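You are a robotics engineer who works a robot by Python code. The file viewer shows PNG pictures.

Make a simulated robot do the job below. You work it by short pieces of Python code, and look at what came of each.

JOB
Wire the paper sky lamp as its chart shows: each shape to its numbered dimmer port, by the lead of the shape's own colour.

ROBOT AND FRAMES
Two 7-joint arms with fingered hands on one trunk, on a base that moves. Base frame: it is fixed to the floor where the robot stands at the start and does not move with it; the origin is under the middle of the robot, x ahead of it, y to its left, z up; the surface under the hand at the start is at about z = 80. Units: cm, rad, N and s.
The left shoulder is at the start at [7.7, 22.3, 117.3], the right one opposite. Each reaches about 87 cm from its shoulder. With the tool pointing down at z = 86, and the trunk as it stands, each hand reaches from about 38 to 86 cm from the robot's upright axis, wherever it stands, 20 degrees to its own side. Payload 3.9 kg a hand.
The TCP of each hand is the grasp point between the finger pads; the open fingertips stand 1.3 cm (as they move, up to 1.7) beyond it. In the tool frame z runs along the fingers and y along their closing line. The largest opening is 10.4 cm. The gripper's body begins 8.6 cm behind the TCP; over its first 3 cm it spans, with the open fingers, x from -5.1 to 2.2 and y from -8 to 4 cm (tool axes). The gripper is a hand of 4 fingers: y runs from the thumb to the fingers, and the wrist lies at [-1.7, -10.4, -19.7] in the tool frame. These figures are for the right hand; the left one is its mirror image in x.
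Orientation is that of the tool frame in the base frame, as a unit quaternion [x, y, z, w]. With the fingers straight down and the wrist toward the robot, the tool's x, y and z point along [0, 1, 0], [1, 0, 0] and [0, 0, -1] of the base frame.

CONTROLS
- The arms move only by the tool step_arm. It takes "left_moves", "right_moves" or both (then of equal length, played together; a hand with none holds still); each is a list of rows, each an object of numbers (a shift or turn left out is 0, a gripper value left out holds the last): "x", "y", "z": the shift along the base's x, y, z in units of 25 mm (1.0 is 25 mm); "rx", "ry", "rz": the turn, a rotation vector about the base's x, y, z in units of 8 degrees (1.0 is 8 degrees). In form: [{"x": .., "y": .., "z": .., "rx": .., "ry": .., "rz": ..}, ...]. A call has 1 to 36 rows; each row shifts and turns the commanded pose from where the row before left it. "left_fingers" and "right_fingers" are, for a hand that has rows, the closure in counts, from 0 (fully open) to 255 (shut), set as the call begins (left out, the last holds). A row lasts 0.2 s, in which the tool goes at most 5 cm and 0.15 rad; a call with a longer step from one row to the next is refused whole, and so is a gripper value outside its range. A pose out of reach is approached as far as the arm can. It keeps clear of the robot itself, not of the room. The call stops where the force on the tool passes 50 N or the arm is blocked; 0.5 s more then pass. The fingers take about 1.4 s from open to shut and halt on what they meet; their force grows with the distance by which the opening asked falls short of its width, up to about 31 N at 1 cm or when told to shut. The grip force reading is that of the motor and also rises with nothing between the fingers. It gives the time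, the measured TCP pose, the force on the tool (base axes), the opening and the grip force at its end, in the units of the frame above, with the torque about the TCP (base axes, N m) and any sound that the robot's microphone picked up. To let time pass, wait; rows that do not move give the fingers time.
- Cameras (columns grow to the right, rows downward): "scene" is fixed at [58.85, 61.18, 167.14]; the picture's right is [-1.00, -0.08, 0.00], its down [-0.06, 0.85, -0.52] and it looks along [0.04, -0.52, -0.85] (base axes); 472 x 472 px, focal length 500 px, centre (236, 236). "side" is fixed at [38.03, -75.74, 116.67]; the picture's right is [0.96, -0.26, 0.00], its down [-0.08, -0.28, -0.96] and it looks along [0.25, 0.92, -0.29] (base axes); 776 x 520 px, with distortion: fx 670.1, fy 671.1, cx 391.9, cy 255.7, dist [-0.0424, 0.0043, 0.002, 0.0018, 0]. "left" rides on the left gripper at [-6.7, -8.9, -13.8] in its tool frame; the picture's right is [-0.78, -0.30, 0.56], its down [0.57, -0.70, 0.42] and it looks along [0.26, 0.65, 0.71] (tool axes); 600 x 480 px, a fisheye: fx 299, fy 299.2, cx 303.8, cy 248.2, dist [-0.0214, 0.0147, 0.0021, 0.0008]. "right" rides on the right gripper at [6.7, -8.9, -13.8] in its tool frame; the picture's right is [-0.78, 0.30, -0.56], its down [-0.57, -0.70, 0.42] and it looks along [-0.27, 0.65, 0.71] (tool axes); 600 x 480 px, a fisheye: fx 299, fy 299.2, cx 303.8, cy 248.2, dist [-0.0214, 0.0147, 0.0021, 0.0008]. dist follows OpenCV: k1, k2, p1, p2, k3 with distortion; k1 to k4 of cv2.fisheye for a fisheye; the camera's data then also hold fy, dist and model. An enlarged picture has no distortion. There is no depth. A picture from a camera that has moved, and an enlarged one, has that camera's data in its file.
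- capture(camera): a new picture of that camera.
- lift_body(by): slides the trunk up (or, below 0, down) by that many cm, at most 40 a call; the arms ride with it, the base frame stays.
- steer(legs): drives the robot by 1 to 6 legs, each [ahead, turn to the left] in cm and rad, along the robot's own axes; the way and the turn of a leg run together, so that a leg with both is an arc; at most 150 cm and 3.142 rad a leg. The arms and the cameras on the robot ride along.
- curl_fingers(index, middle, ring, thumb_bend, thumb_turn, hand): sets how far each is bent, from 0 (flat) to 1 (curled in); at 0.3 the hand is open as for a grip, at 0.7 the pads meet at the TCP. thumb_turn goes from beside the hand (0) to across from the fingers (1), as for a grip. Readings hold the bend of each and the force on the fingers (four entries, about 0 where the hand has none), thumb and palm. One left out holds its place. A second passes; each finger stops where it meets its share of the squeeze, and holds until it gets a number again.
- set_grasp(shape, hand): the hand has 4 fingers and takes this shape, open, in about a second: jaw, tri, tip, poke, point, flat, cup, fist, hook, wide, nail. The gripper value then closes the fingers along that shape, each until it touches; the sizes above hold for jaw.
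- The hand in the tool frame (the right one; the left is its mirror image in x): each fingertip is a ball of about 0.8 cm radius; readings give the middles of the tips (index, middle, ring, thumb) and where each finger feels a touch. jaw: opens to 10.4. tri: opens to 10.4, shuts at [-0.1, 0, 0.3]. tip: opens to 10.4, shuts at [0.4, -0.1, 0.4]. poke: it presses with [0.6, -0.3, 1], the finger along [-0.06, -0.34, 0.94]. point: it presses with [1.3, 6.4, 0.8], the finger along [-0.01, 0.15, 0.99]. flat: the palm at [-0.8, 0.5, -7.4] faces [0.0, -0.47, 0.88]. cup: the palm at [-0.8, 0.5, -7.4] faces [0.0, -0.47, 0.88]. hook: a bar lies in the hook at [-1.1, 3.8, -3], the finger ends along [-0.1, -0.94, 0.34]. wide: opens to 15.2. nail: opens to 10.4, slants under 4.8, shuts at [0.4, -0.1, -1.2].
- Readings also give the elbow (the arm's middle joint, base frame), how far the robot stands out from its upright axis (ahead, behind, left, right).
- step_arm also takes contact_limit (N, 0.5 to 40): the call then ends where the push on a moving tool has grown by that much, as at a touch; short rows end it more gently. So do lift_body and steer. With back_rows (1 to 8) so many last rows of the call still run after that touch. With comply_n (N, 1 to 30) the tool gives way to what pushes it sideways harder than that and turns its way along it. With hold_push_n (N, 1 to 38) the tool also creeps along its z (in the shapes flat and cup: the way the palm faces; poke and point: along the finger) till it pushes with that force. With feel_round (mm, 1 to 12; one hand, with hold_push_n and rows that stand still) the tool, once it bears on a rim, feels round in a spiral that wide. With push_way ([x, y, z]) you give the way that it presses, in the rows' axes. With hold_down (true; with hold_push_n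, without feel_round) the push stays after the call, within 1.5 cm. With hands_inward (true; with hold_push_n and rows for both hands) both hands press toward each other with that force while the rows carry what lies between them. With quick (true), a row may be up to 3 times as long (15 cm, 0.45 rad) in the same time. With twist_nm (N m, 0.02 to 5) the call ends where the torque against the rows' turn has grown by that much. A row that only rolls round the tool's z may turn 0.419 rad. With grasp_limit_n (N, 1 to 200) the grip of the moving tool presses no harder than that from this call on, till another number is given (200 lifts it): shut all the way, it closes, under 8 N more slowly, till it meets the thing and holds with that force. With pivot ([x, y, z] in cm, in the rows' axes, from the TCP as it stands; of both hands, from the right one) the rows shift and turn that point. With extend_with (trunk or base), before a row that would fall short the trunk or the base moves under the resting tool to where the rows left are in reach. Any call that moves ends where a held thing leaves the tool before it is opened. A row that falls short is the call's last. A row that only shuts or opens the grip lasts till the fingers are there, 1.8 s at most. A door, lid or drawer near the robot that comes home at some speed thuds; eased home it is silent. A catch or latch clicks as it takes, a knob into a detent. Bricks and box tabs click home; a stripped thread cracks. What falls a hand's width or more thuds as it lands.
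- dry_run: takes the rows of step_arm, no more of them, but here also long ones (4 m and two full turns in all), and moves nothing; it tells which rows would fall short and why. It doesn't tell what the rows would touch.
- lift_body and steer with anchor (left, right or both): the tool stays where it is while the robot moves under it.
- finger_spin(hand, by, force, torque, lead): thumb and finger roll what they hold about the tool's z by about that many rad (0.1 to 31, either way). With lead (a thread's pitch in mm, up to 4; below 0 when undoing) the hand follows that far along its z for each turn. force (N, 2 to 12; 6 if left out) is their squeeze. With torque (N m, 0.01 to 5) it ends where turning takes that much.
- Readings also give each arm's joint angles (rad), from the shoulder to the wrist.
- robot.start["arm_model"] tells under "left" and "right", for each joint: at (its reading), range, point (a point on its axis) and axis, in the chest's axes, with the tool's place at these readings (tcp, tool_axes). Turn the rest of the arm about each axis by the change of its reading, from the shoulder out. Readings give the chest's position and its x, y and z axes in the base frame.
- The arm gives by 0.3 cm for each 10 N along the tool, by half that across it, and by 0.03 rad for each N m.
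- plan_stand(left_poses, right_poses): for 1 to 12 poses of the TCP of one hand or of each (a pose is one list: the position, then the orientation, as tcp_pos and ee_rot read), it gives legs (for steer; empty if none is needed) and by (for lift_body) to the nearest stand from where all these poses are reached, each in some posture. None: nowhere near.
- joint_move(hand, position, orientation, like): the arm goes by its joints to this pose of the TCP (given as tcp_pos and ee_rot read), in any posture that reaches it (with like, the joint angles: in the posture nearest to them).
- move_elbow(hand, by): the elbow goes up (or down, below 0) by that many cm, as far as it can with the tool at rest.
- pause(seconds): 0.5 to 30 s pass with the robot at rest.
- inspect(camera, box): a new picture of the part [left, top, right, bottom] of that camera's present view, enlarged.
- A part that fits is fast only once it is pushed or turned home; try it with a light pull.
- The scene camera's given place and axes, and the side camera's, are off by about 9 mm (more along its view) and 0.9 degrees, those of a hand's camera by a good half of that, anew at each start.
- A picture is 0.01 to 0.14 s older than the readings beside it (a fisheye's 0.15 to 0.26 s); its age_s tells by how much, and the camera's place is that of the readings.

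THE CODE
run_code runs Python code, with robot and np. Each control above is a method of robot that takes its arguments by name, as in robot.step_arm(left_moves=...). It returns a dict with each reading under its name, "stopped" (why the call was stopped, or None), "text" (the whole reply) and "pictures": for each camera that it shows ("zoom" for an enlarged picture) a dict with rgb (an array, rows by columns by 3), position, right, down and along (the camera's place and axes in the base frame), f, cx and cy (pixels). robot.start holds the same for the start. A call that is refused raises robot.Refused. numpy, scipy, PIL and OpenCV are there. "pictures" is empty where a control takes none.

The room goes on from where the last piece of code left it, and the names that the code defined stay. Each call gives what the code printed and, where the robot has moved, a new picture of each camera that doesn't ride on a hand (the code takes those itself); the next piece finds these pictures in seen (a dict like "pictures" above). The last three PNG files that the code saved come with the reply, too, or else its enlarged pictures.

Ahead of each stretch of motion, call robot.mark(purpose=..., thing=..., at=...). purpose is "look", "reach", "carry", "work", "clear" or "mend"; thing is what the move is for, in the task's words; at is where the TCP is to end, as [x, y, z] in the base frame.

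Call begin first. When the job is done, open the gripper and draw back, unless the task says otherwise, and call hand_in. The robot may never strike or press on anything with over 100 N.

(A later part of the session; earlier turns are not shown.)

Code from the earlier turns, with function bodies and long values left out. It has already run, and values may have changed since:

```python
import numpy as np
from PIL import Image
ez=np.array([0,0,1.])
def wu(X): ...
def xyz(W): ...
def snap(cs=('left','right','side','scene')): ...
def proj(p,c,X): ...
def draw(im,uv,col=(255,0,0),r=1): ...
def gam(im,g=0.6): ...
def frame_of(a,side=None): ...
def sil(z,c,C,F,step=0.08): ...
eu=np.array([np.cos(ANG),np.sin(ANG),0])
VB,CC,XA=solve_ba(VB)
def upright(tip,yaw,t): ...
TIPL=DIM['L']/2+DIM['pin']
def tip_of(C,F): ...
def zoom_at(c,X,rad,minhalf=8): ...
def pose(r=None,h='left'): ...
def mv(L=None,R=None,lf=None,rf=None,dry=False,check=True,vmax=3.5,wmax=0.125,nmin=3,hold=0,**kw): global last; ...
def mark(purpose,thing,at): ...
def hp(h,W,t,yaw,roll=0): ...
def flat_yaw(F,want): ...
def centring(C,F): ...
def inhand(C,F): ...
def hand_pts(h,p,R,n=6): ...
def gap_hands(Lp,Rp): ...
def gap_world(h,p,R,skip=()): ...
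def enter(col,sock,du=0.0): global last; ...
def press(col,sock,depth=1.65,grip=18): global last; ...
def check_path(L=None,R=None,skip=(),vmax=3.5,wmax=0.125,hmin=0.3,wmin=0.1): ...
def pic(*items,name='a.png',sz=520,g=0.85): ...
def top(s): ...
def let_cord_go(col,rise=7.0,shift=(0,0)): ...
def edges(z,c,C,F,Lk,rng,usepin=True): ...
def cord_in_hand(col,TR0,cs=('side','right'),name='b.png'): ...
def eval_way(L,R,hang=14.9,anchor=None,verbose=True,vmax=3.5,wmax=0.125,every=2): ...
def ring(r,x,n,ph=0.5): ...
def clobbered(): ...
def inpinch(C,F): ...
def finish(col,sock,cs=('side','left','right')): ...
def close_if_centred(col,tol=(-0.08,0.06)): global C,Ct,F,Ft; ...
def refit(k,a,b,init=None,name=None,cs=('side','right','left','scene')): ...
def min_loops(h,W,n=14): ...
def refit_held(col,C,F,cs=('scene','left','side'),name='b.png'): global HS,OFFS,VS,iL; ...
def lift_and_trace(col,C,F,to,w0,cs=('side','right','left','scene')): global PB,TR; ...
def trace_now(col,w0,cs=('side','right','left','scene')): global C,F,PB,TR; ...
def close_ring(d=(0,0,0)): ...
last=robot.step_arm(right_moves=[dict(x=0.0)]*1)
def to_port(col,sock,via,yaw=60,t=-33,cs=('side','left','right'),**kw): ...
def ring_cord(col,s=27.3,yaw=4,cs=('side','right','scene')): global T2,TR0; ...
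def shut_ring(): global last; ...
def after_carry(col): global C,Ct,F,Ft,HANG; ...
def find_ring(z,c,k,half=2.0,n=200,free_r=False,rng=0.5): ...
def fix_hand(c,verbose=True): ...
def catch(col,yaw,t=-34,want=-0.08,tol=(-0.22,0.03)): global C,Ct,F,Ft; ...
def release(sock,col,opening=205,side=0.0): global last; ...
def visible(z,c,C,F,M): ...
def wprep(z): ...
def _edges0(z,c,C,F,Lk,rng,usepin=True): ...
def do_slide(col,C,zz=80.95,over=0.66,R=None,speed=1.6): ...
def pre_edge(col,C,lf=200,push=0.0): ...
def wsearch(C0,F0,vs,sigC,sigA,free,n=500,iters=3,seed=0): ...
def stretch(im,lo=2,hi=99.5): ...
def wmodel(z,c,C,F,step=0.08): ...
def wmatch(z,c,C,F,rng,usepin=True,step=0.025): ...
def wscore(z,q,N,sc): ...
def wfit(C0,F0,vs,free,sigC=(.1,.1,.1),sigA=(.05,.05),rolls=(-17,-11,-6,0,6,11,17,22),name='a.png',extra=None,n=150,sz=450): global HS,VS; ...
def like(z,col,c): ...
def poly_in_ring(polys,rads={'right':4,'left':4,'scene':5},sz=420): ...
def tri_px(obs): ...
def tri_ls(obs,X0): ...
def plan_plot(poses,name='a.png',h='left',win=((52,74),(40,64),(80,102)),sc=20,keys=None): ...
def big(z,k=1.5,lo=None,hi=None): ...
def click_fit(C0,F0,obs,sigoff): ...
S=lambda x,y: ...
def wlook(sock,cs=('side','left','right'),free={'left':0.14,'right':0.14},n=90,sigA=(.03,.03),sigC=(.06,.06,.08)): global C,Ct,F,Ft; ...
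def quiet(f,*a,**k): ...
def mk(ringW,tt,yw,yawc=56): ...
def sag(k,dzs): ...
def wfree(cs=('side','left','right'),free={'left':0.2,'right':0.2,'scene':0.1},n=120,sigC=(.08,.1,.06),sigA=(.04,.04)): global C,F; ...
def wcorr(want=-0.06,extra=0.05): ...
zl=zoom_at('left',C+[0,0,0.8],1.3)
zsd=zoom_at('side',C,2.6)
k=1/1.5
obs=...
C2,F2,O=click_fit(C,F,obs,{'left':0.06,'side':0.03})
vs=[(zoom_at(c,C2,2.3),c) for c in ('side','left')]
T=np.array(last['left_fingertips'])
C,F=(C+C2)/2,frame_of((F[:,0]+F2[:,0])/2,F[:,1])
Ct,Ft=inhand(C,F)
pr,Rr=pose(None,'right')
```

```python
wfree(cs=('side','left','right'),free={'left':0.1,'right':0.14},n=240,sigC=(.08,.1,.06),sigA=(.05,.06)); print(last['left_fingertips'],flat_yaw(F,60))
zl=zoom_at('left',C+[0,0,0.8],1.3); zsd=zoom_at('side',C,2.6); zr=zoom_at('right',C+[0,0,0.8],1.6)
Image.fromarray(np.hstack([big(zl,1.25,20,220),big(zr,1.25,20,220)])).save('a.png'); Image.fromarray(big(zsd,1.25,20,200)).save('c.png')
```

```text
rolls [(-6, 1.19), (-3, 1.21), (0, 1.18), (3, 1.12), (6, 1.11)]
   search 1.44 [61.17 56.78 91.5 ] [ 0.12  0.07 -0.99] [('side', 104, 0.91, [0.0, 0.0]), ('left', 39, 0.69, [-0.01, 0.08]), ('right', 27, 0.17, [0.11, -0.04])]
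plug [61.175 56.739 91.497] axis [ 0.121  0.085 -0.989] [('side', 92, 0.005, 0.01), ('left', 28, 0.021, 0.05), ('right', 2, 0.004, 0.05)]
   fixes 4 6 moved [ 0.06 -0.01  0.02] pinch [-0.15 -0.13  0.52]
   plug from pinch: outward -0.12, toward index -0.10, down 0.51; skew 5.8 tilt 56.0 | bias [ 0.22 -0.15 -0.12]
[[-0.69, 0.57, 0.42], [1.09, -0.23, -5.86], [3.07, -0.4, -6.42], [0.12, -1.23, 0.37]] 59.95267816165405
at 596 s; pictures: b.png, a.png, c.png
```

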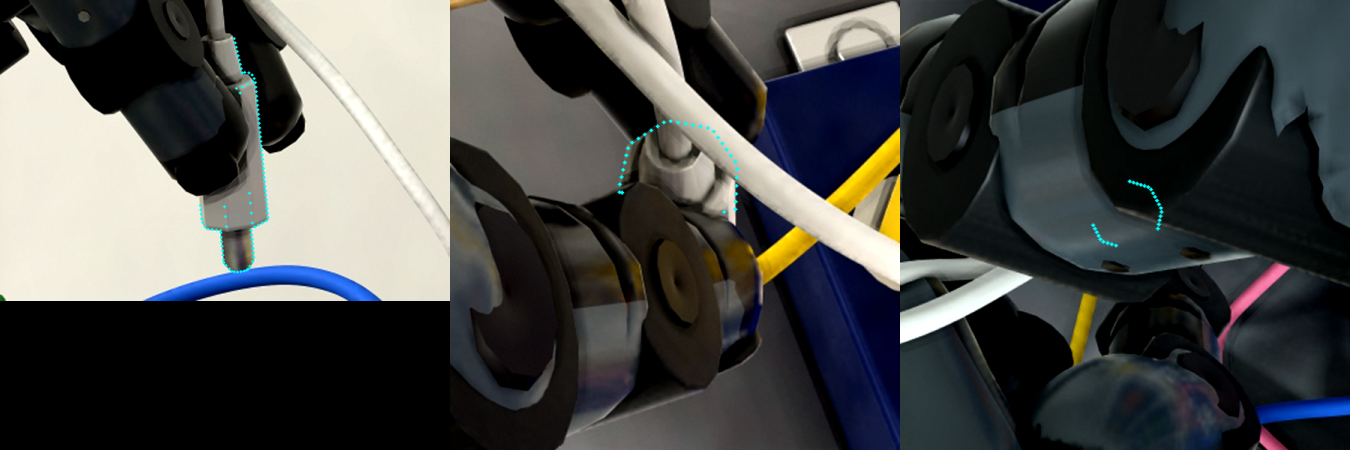

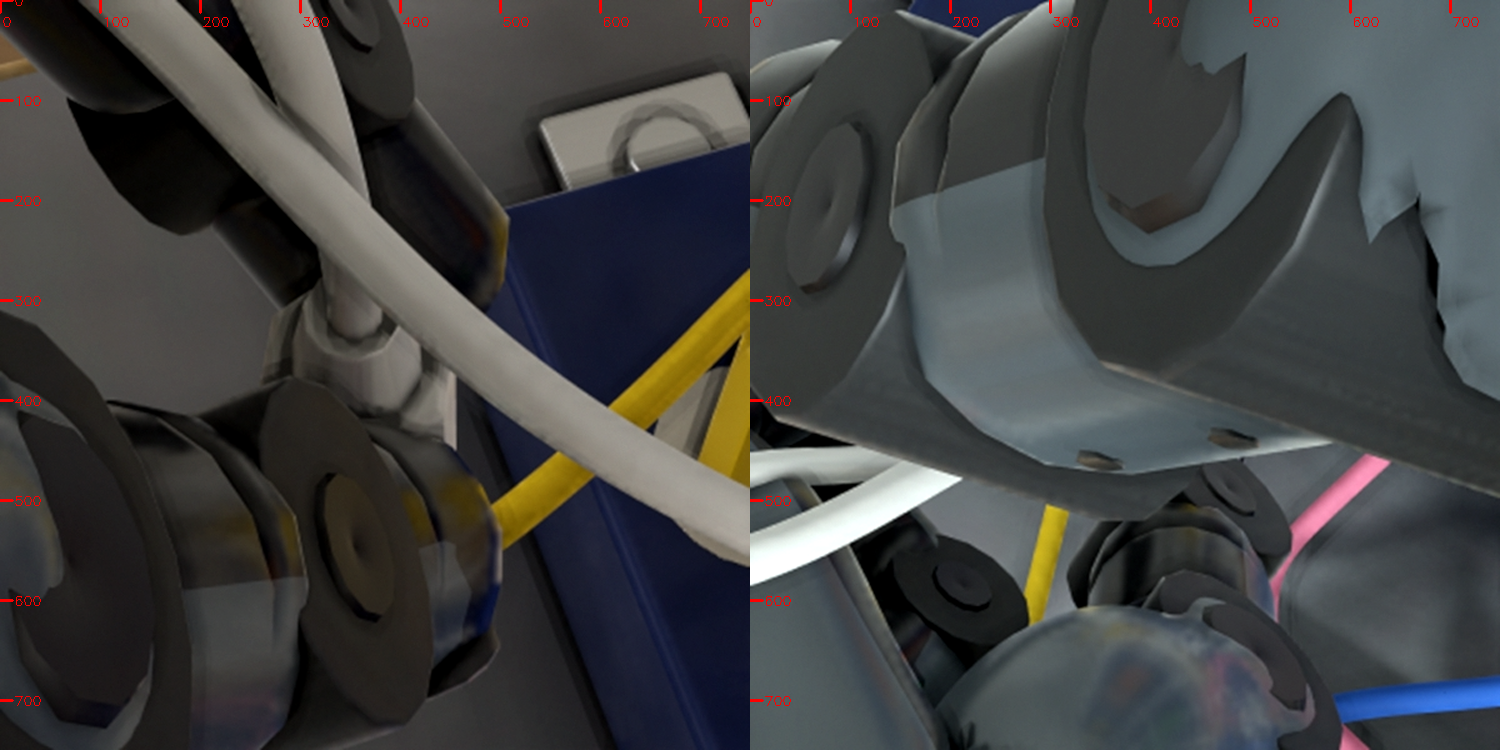

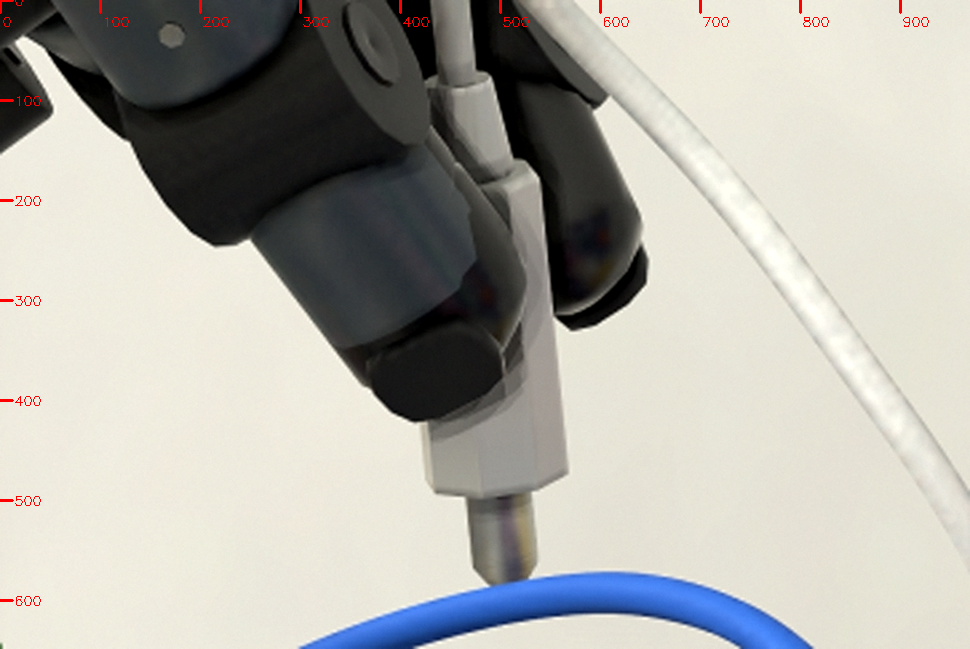

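```python
k=1/1.25
obs=[(zl,'left','tv',np.array(p_)*k) for p_ in ((279,308),(263,378))]+[(zl,'left','bt',np.array((352,321))*k),(zl,'left','bb',np.array((362,363))*k)]
obs+=[(zsd,'side','tv',np.array(p_)*k) for p_ in ((524,160),(539,180),(507,196))]+[(zsd,'side','bv',np.array(p_)*k) for p_ in ((568,473),(538,491),(484,498),(436,493))]
C2,F2,O=click_fit(C,F,obs,{'left':0.06,'side':0.03}); C,F=C2,F2; Ct,Ft=inhand(C,F); centring(C,F)
print(wu(XA['D1']),wu(tip_of(C,F)))
for yaw in (50,56,62,68,74):
    for t in (-33,): s=upright(XA['D1']-[0,0,0.92],yaw,t); print(yaw,t,gap_world('left',*s))
yaw=60
wl=[upright(xyz([60.5,54,90.6]),67,-33),upright(xyz([59.1,51.1,90.4]),yaw,-33),upright(xyz([58.9,51.05,86]),yaw,-33),upright(XA['D1']+[0,0,0.5],yaw,-33)]
plan_plot([w[:2] for w in wl[1:]]+[upright(XA['D1']-[0,0,0.92],yaw,-33)],win=((44,66),(40,62),(80,100)),sc=18); check_path(L=wl)
```

```text
cost 4.9 [61.17 56.84 91.46] [ 0.126  0.141 -0.982] {'left': array([ 0.01, -0.  , -0.  ]), 'side': array([-0.,  0.,  0.])}
[[-0.6, -0.3], [-0.1, 1.1], [2.0, -0.1], [-0.1, -0.7], [1.4, -0.3], [-0.4, -1.2], [-0.3, 0.2], [0.6, -0.6], [-0.1, 0.3], [-0.6, 1.2], [0.0, 0.4]]
   plug from pinch: outward -0.15, toward index -0.01, down 0.55; skew 9.0 tilt 54.8 | bias [ 0.22 -0.15 -0.12]
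[58.688 51.038 82.2  ] [61.45  57.153 89.279]
50 -33 [(1.0, 'dimmer', 'index3'), (1.21, 'D2', 'thumb3'), (1.46, 'D2', 'thumb3')]
56 -33 [(1.0, 'dimmer', 'index3'), (1.11, 'D2', 'thumb3'), (1.36, 'D2', 'thumb3')]
62 -33 [(1.0, 'dimmer', 'index3'), (1.01, 'D2', 'thumb3'), (1.26, 'D2', 'thumb3')]
68 -33 [(0.93, 'D2', 'thumb3'), (1.0, 'dimmer', 'index3'), (1.18, 'D2', 'thumb3')]
74 -33 [(0.86, 'D2', 'thumb3'), (1.0, 'dimmer', 'index3'), (1.11, 'D2', 'thumb3')]
   gaps: hands (4.6, 'cam', 'ring2', 4) {'left': (1.3, 'D2', 'thumb3', 13)} of 14
at 596 s; pictures: a.png
```

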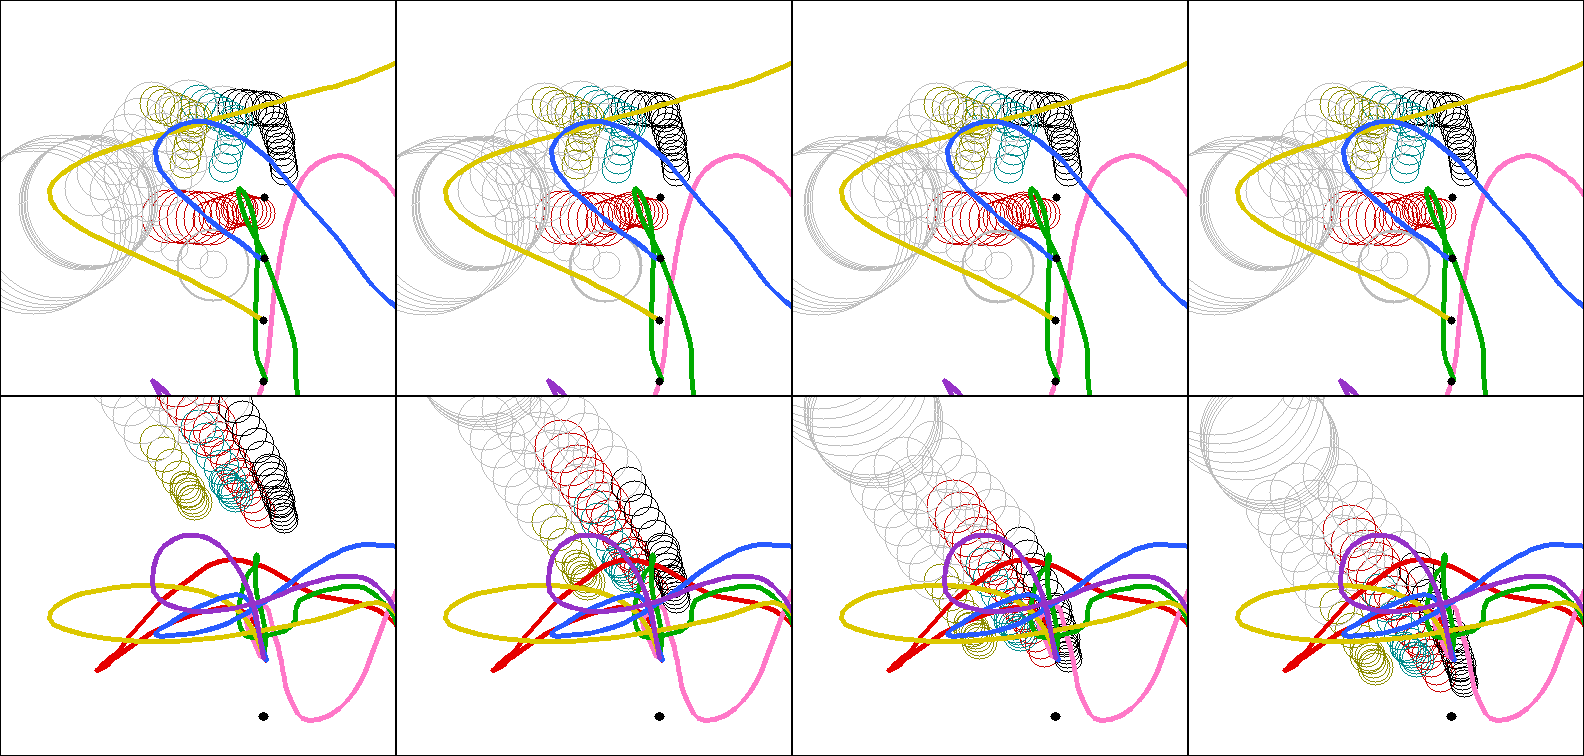

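```python
yaw=61
wl=[upright(xyz([60.6,54.2,90.6]),67,-33),upright(xyz([59.2,51.1,90.4]),yaw,-33),upright(xyz([59.05,51.05,86.3]),yaw,-33),upright(XA['D1']+[0,0,0.5],yaw,-33)]
pr,Rr=pose(None,'right'); 
wr=[hp('right',[58,54,111],32,26),hp('right',[56,49,108],34,24)]
check_path(L=wl,R=wr)
# what would the right camera see of port 1?
for W_ in ([58,54,111],[56,49,108],[60,56,108],[62,54,106],[63,52,104]):
    r_=hp('right',W_,34,25); o=r_[0]+r_[1]@np.array([6.7,-8.9,-13.8]); s=upright(XA['D1']+[0,0,0.5],yaw,-33)
    occ=[]
    for h,ps in (('left',s),('right',r_)):
        A,ra,na=hand_pts(h,*ps); X=XA['D1']+[0,0,1.2]; d=(o-X)/np.linalg.norm(o-X); t_=(A-X)@d; g=np.linalg.norm(A-X-t_[:,None]*d,axis=1)-ra; g[(t_<0.5)|(t_>np.linalg.norm(o-X)-3)]=9; occ.append((round(g.min(),1),na[g.argmin()]))
    print(W_,wu(o).round(1),occ,gap_hands(s,r_))
```

```text
gaps: hands (0.1, 'cam', 'ring2', 5) {'left': (1.28, 'D2', 'thumb3', 13), 'right': (21.13, 'shapes', 'ring1', 13)} of 14
[58, 54, 111] [ 51.6  50.3 127.4] [(np.float64(0.1), 'thumb3'), (np.float64(0.5), 'thumb1')] (6.9, 'cam', 'ring2')
[56, 49, 108] [ 49.6  45.3 124.4] [(np.float64(-0.3), 'thumb3'), (np.float64(0.5), 'thumb1')] (1.7, 'cam', 'thumb3')
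[60, 56, 108] [ 53.6  52.3 124.4] [(np.float64(0.2), 'thumb3'), (np.float64(0.9), 'thumb1')] (6.0, 'cam', 'ring2')
[62, 54, 106] [ 55.6  50.3 122.4] [(np.float64(0.1), 'thumb3'), (np.float64(1.5), 'thumb1')] (5.0, 'cam', 'thumb1')
[63, 52, 104] [ 56.6  48.3 120.4] [(np.float64(0.0), 'thumb3'), (np.float64(1.8), 'thumb1')] (3.5, 'cam', 'thumb1')
at 596 s; pictures: none, as the robot has not moved
```

```python
wl=[upright(xyz([60.6,54.2,90.6]),67,-33)+(2,),upright(xyz([59.2,51.1,90.4]),yaw,-33)+(2,),upright(xyz([59.05,51.05,86.3]),yaw,-33)+(2.2,),upright(XA['D1']+[0,0,0.5],yaw,-33)+(2,)]
wr=[(pr+xyz([0.3,-0.3,0]),Rr,3),hp('right',[62,54.5,107.5],34,25)+(5.2,)]
assert check_path(L=wl,R=wr,hmin=2)
mark('carry','white plug to port 1',wl[-1][0])
mv(L=wl,R=wr,hold=3,contact_limit=3.0)
snap(); print(fix_hand('right'), fix_hand('left'))
p,R=pose(); C=p+R@Ct; F=R@Ft
zl=zoom_at('left',C+[0,0,0.3],1.6); zsd=zoom_at('side',C,2.8); zr=zoom_at('right',C+[0,0,0.5],1.8)
ims=[]
for z,c in ((zl,'left'),(zr,'right'),(zsd,'side')):
    im=gam(z['rgb'],0.85); M,N,K=wmodel(z,c,C,F,0.2); draw(im,proj(z,c,C+M@F.T),(0,255,255),1); draw(im,proj(z,c,XA['D1']),(255,0,0),3); z2=dict(z); z2['rgb']=im; ims.append(big(z2,1.25))
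Image.fromarray(np.hstack(ims[:2])).save('a.png'); Image.fromarray(ims[2]).save('b.png')
pic(('side',xyz([58,52,91]),13),('scene',xyz([58,52,88]),13),name='c.png',sz=560)
```

```text
gaps: hands (4.5, 'cam', 'ring2', 5) {'left': (1.28, 'D2', 'thumb3', 21), 'right': (17.84, 'chart', 'ring1', 21)} of 22
t 602.0 stopped None
   L [58.25 51.41 85.63] F [-0.2  0.1  0.2] w 0.23 grip 14.5 ff [12.8, 0.1, 0.0, 0.0, 12.8, 0.0] touch [[-0.48, 0.18, 0.41], None, None, [0.13, -0.71, 0.32]] q [ 0.74  0.84 -1.18  1.57  0.48 -0.9   2.23] elb [ 12.  53. 113.]
   R [ 62.    54.13 107.75] F [ 0.1  0.4 -0.1] w 5.77 grip 0.0 ff [0.0, 0.0, 0.0, 0.1, 0.0, 0.1] touch None q [ 1.18  0.17 -0.92  1.19  0.55 -1.18  1.71] elb [ 49.   7. 117.]
right fix ['D8', 'L1', 'L4', 'L5', 'L6', 'L7'] [ 0.245 -0.003 -0.072] [-0.08 -0.24 -0.08] cost 1.6
left fix ['L1', 'L2', 'L3', 'L4', 'L5', 'L6'] [0.167 0.175 0.207] [-0.22 -0.01  0.02] cost 2.7
6 6
at 602 s; pictures: scene, side, a.png, b.png, c.png
```

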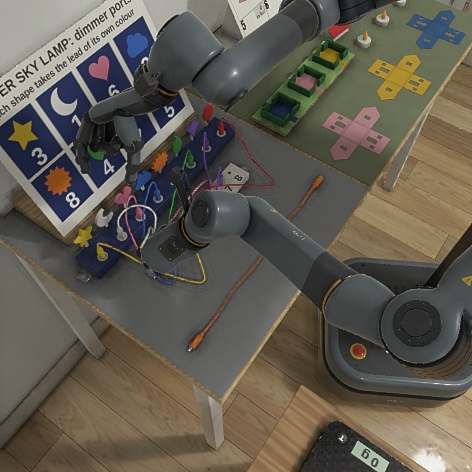

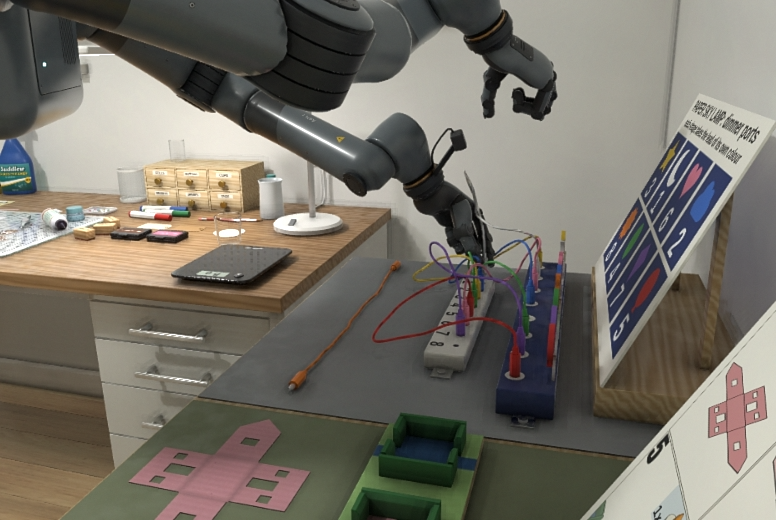

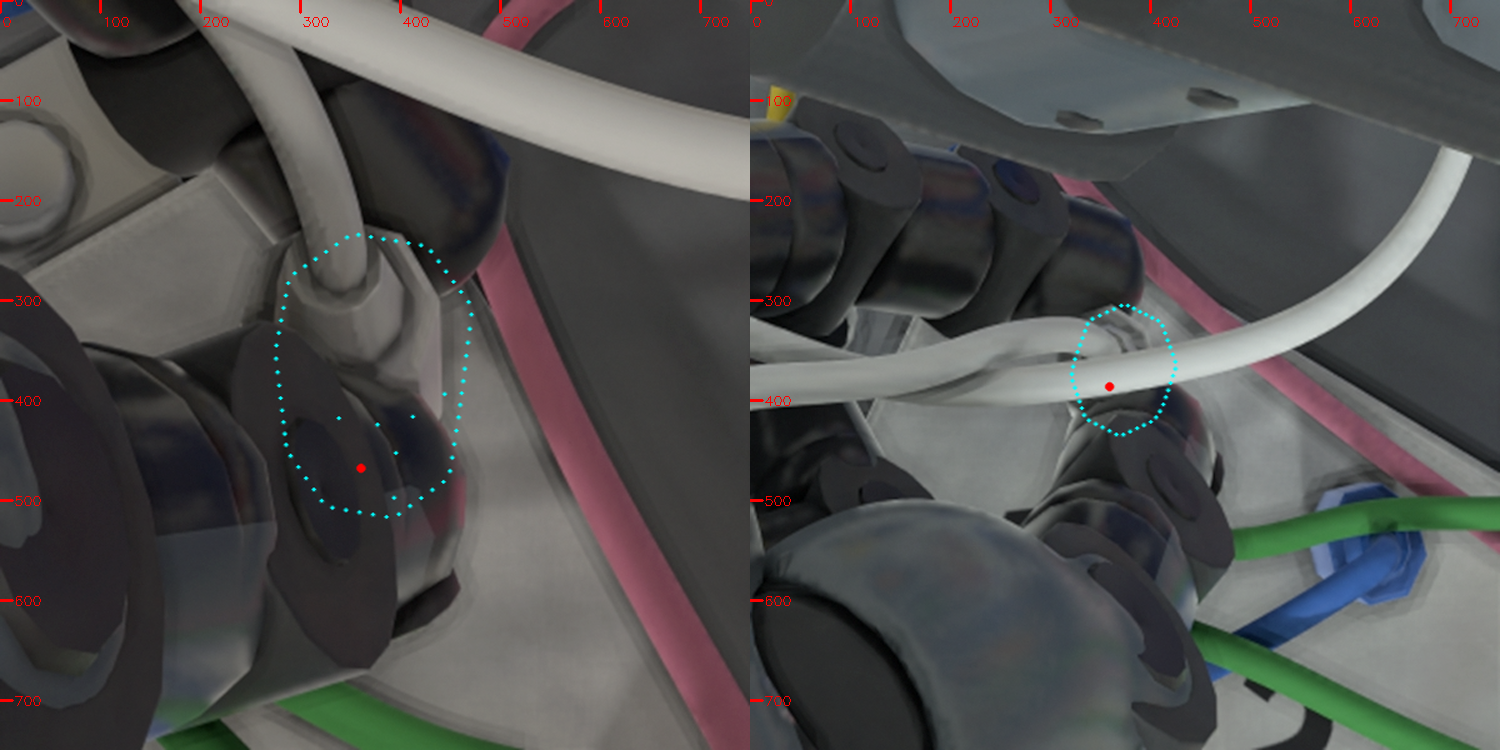

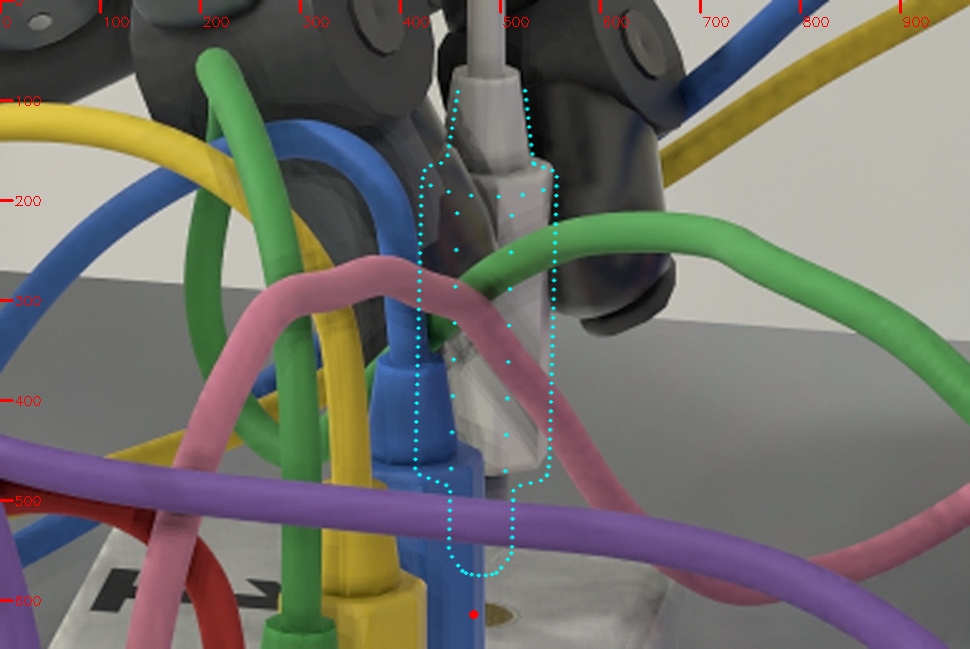

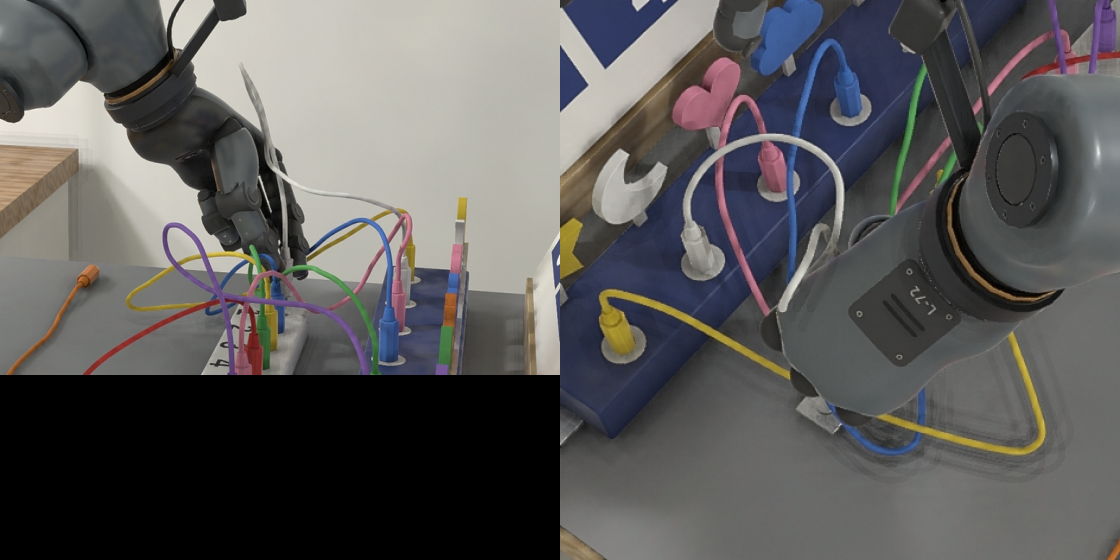

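```python
k=1/1.25
obs=[(zl,'left','tv',np.array(p_)*k) for p_ in ((403,234),(439,292),(275,323))]+[(zl,'left','bt',np.array((341,272))*k),(zl,'left','bb',np.array((353,316))*k)]
obs+=[(zsd,'side','tv',np.array(p_)*k) for p_ in ((552,166),(541,179))]+[(zsd,'side','bv',np.array(p_)*k) for p_ in ((546,458),(537,470))]+[(zsd,'side','bt',np.array((487,72))*k)]
C2,F2,O=click_fit(C,F,obs,{'left':0.06,'side':0.03}); print(wu(tip_of(C2,F2)-XA['D1']))
vs=[(zoom_at(c,C2,2.3),c) for c in ('side','left','right')]
C3,F3=wfit(C2,F2,vs,{'left':0.1,'right':0.1},rolls=(-6,-3,0,3,6),name='b.png',n=0,extra=XA['D1'][None]); print(wu(tip_of(C3,F3)-XA['D1']),np.round(inpinch(C3,F3),2)); centring(C3,F3)
# check of both hand cameras on the seated blue and yellow plugs
ims=[]
for c in ('left','right'):
    z=zoom_at(c,XA['D2']+[0,0,2],4.5); im=gam(z['rgb'],0.8)
    for s_ in ('D2','D3'):
        Cs=XA[s_]+[0,0,TIPL-0.95]; M,N,K=sil(z,c,Cs,frame_of(-ez,eu)); draw(im,proj(z,c,Cs+M[::2]@frame_of(-ez,eu).T),(255,0,255),1)
    draw(im,proj(z,c,np.array([xyz([w_,u_,82.2]) for w_,u_ in [(60.2,u) for u in np.arange(45,53.5,0.3)]+[(w,53.4) for w in np.arange(55.2,60.2,0.3)]])),(0,255,255),1); ims.append(im)
Image.fromarray(np.hstack(ims)).save('a.png')
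```

```text
cost 14.5 [58.65 51.11 84.87] [ 0.017 -0.031 -0.999] {'left': array([-0.  , -0.  , -0.02]), 'side': array([0., 0., 0.])}
[[0.8, -0.6], [1.9, 1.1], [-9.3, 0.6], [0.1, -0.5], [-1.6, -1.2], [-0.2, -0.6], [1.1, -0.3], [-0.4, -0.3], [0.2, 0.9], [-0.8, 1.3]]
[-0.006  0.007  0.452]
   rolls [(-6, 1.08), (-3, 1.07), (0, 1.1), (3, 1.06), (6, 1.04)]
plug [58.628 51.094 84.921] axis [ 0.017 -0.074 -0.997] [('side', 64, 0.012, 0.02), ('left', 27, 0.011, 0.03), ('right', 21, 0.026, 0.03)]
[-0.023 -0.109  0.507] [-0.27 -0.09  0.59]
   plug from pinch: outward -0.24, toward index -0.08, down 0.59; skew 5.6 tilt 57.8 | bias [ 0.17 -0.03 -0.01]
at 602 s; pictures: b.png, a.png
```

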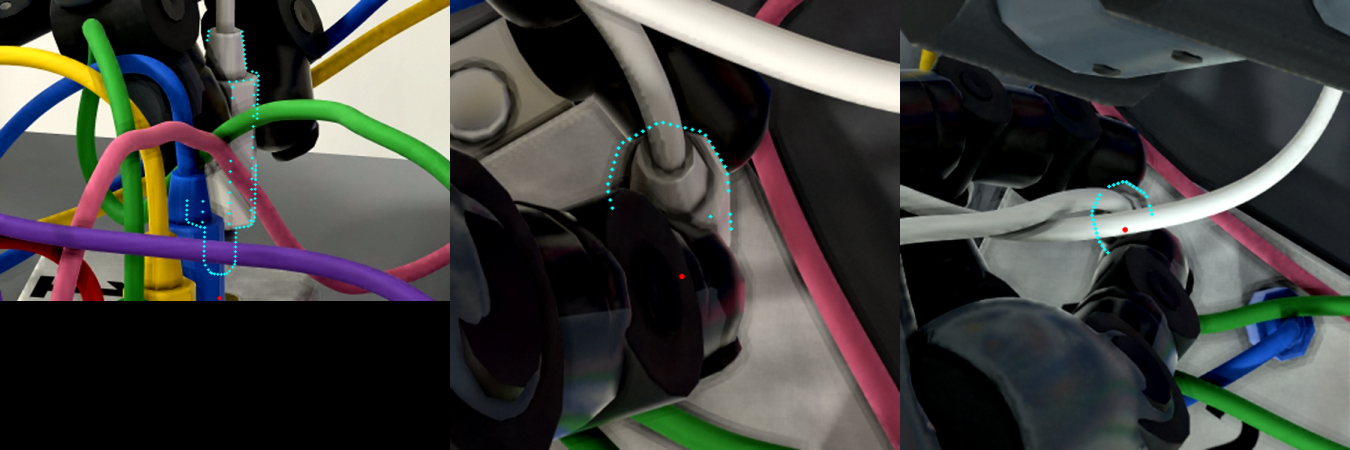

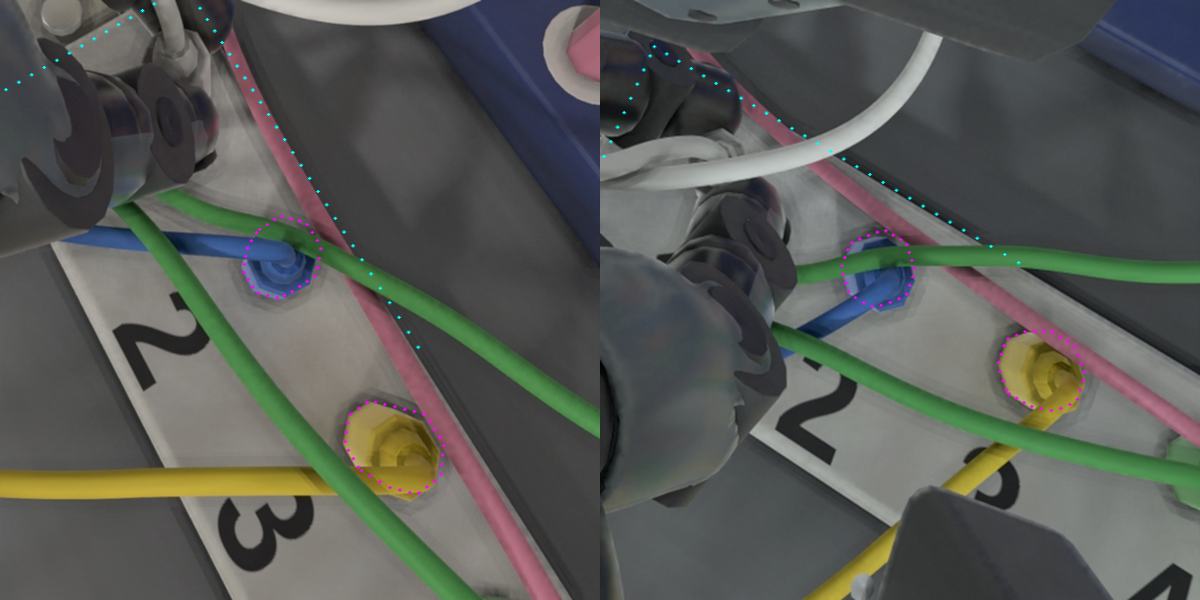

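```python
C,F=(C2+C3)/2,frame_of(F2[:,0]+F3[:,0],F3[:,1]); Ct,Ft=inhand(C,F)
enter('white','D1')
wlook('D1',free={'left':0.08,'right':0.1},n=90); print(last['left_mean force'])
zl=zoom_at('left',C+[0,0,0.3],1.6); zsd=zoom_at('side',C,2.8); Image.fromarray(np.hstack([big(zl,1.08),big(zsd,1.25)[:648]])).save('a.png')
```

```text
t 603.5 stopped None
   L [58.29 51.36 84.87] F [-0.1 -0.4  1.8] w 0.23 grip 13.6 ff [13.2, 0.1, 0.0, 0.0, 13.5, 0.0] touch [[-0.49, 0.17, 0.37], None, None, [0.13, -0.72, 0.35]] q [ 0.74  0.82 -1.2   1.55  0.42 -0.93  2.23] elb [ 12.  52. 113.]
   rolls [(-6, 1.12), (0, 1.12), (6, 1.12)]
   search 1.37 [58.71 51.08 84.27] [ 0.02  0.01 -1.  ] [('side', 104, 0.5, [-0.03, 0.03]), ('left', 38, 0.68, [0.01, 0.04]), ('right', 39, 0.68, [0.05, 0.02])]
plug [58.68  50.98  84.267] axis [-0.003 -0.04  -0.999] [('side', 76, 0.02, 0.01), ('left', 28, 0.014, 0.02), ('right', 22, 0.011, 0.01)]
   fixes 6 6 moved [ 0.02 -0.11  0.15] pinch [-0.26 -0.14  0.56]
   plug from pinch: outward -0.26, toward index -0.12, down 0.56; skew 4.5 tilt 58.4 | bias [ 0.23 -0.11  0.08]
   tip - socket [-0.02 -0.15 -0.15]
[-0.32, -0.33, 1.84]
at 604 s; pictures: scene, side, b.png, a.png
```

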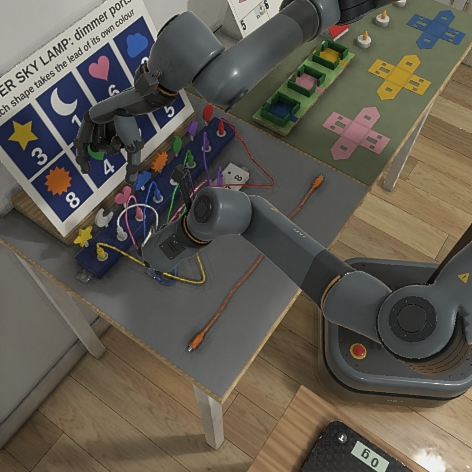

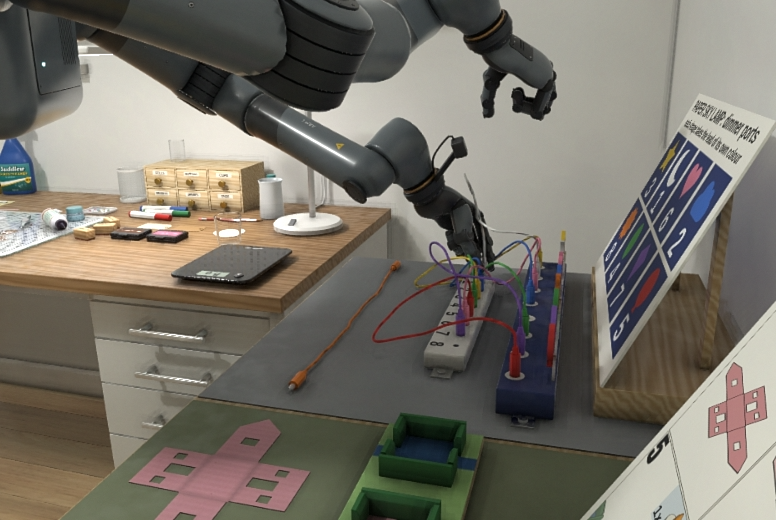

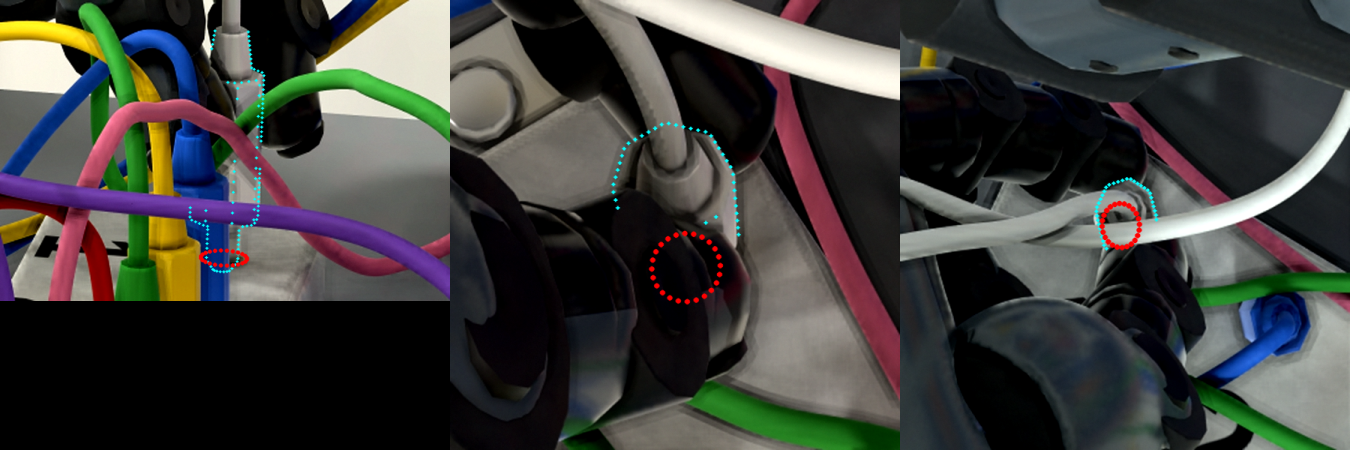

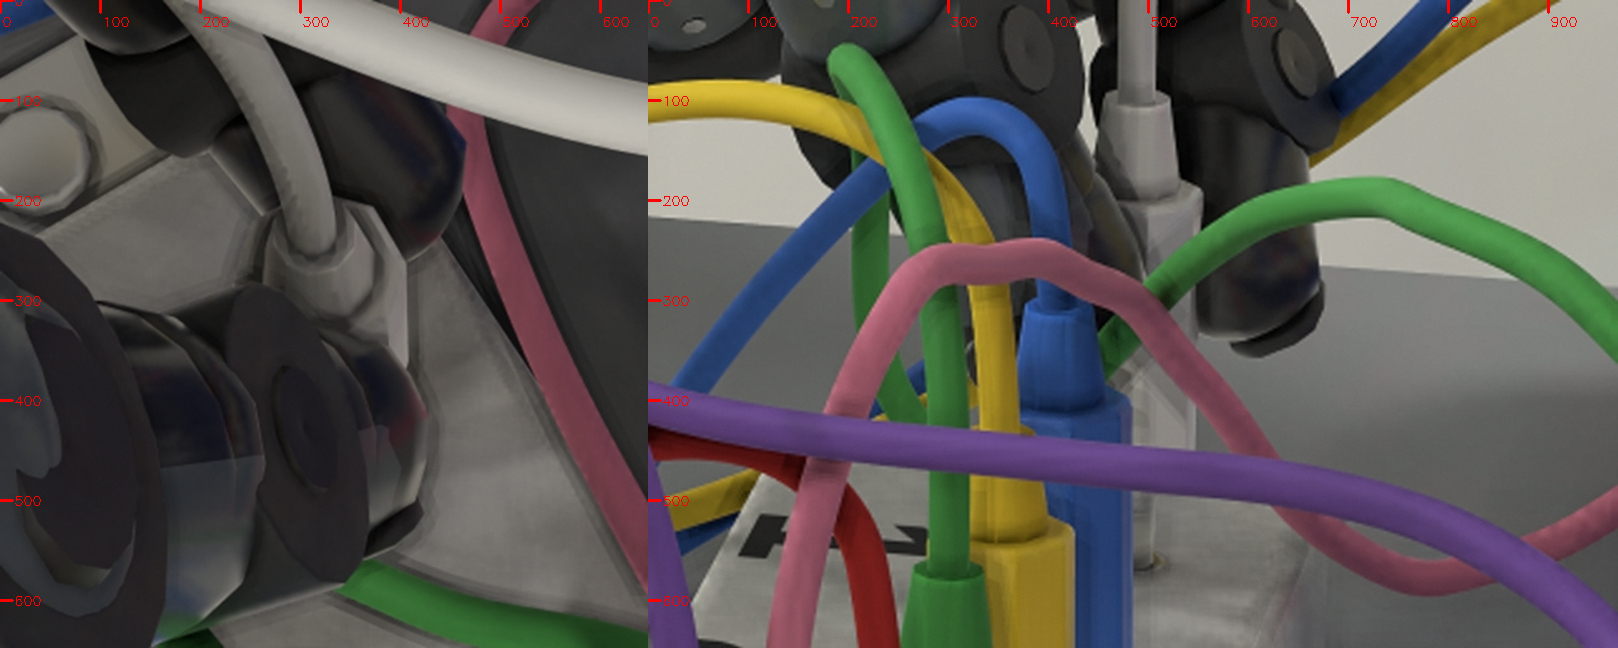

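```python
ok=press('white','D1',depth=1.65); print('snap',ok, last.get('left_mean force'))
wlook('D1',free={'left':0.08,'right':0.1},sigC=(.04,.04,.15),n=120)
zl=zoom_at('left',C+[0,0,0.3],1.6); zsd=zoom_at('side',C,2.8); Image.fromarray(np.hstack([big(zl,1.08),big(zsd,1.25)[:648]])).save('a.png')
X=xyz([56,52,87]); pic(('side',X,8),('scene',X,10),('right',X,9),name='c.png',sz=600,g=0.7)
```

```text
t 605.1 stopped None
   L [58.35 51.29 84.01] F [-0.3 -1.1 11. ] w 0.24 grip 17.8 ff [19.5, 0.0, 0.1, 0.0, 19.0, 0.0] touch [[-0.38, 0.1, 0.19], None, None, [0.37, -0.66, 0.25]] q [ 0.73  0.8  -1.2   1.52  0.4  -0.9   2.24] elb [ 12.  52. 112.]
   > heard: snap
snap True [-0.78, -0.81, 11.0]
   rolls [(-6, 0.85), (0, 0.8), (6, 0.88)]
   search 1.58 [58.62 50.95 83.39] [ 0.07 -0.03 -1.  ] [('side', 138, 0.46, [-0.03, 0.0]), ('left', 57, 0.76, [-0.08, 0.01]), ('right', 30, 0.77, [-0.04, 0.05])]
plug [58.544 50.986 83.476] axis [ 0.075 -0.02  -0.997] [('side', 79, 0.019, 0.02), ('left', 42, 0.024, 0.03), ('right', 25, 0.014, 0.04)]
   fixes 5 6 moved [-0.2   0.07  0.07] pinch [-0.46 -0.21  0.4 ]
   plug from pinch: outward -0.42, toward index -0.22, down 0.40; skew 7.6 tilt 60.9 | bias [ 0.2  -0.03  0.02]
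   tip - socket [ 0.02 -0.1  -0.94]
at 605 s; pictures: scene, side, b.png, a.png, c.png
```

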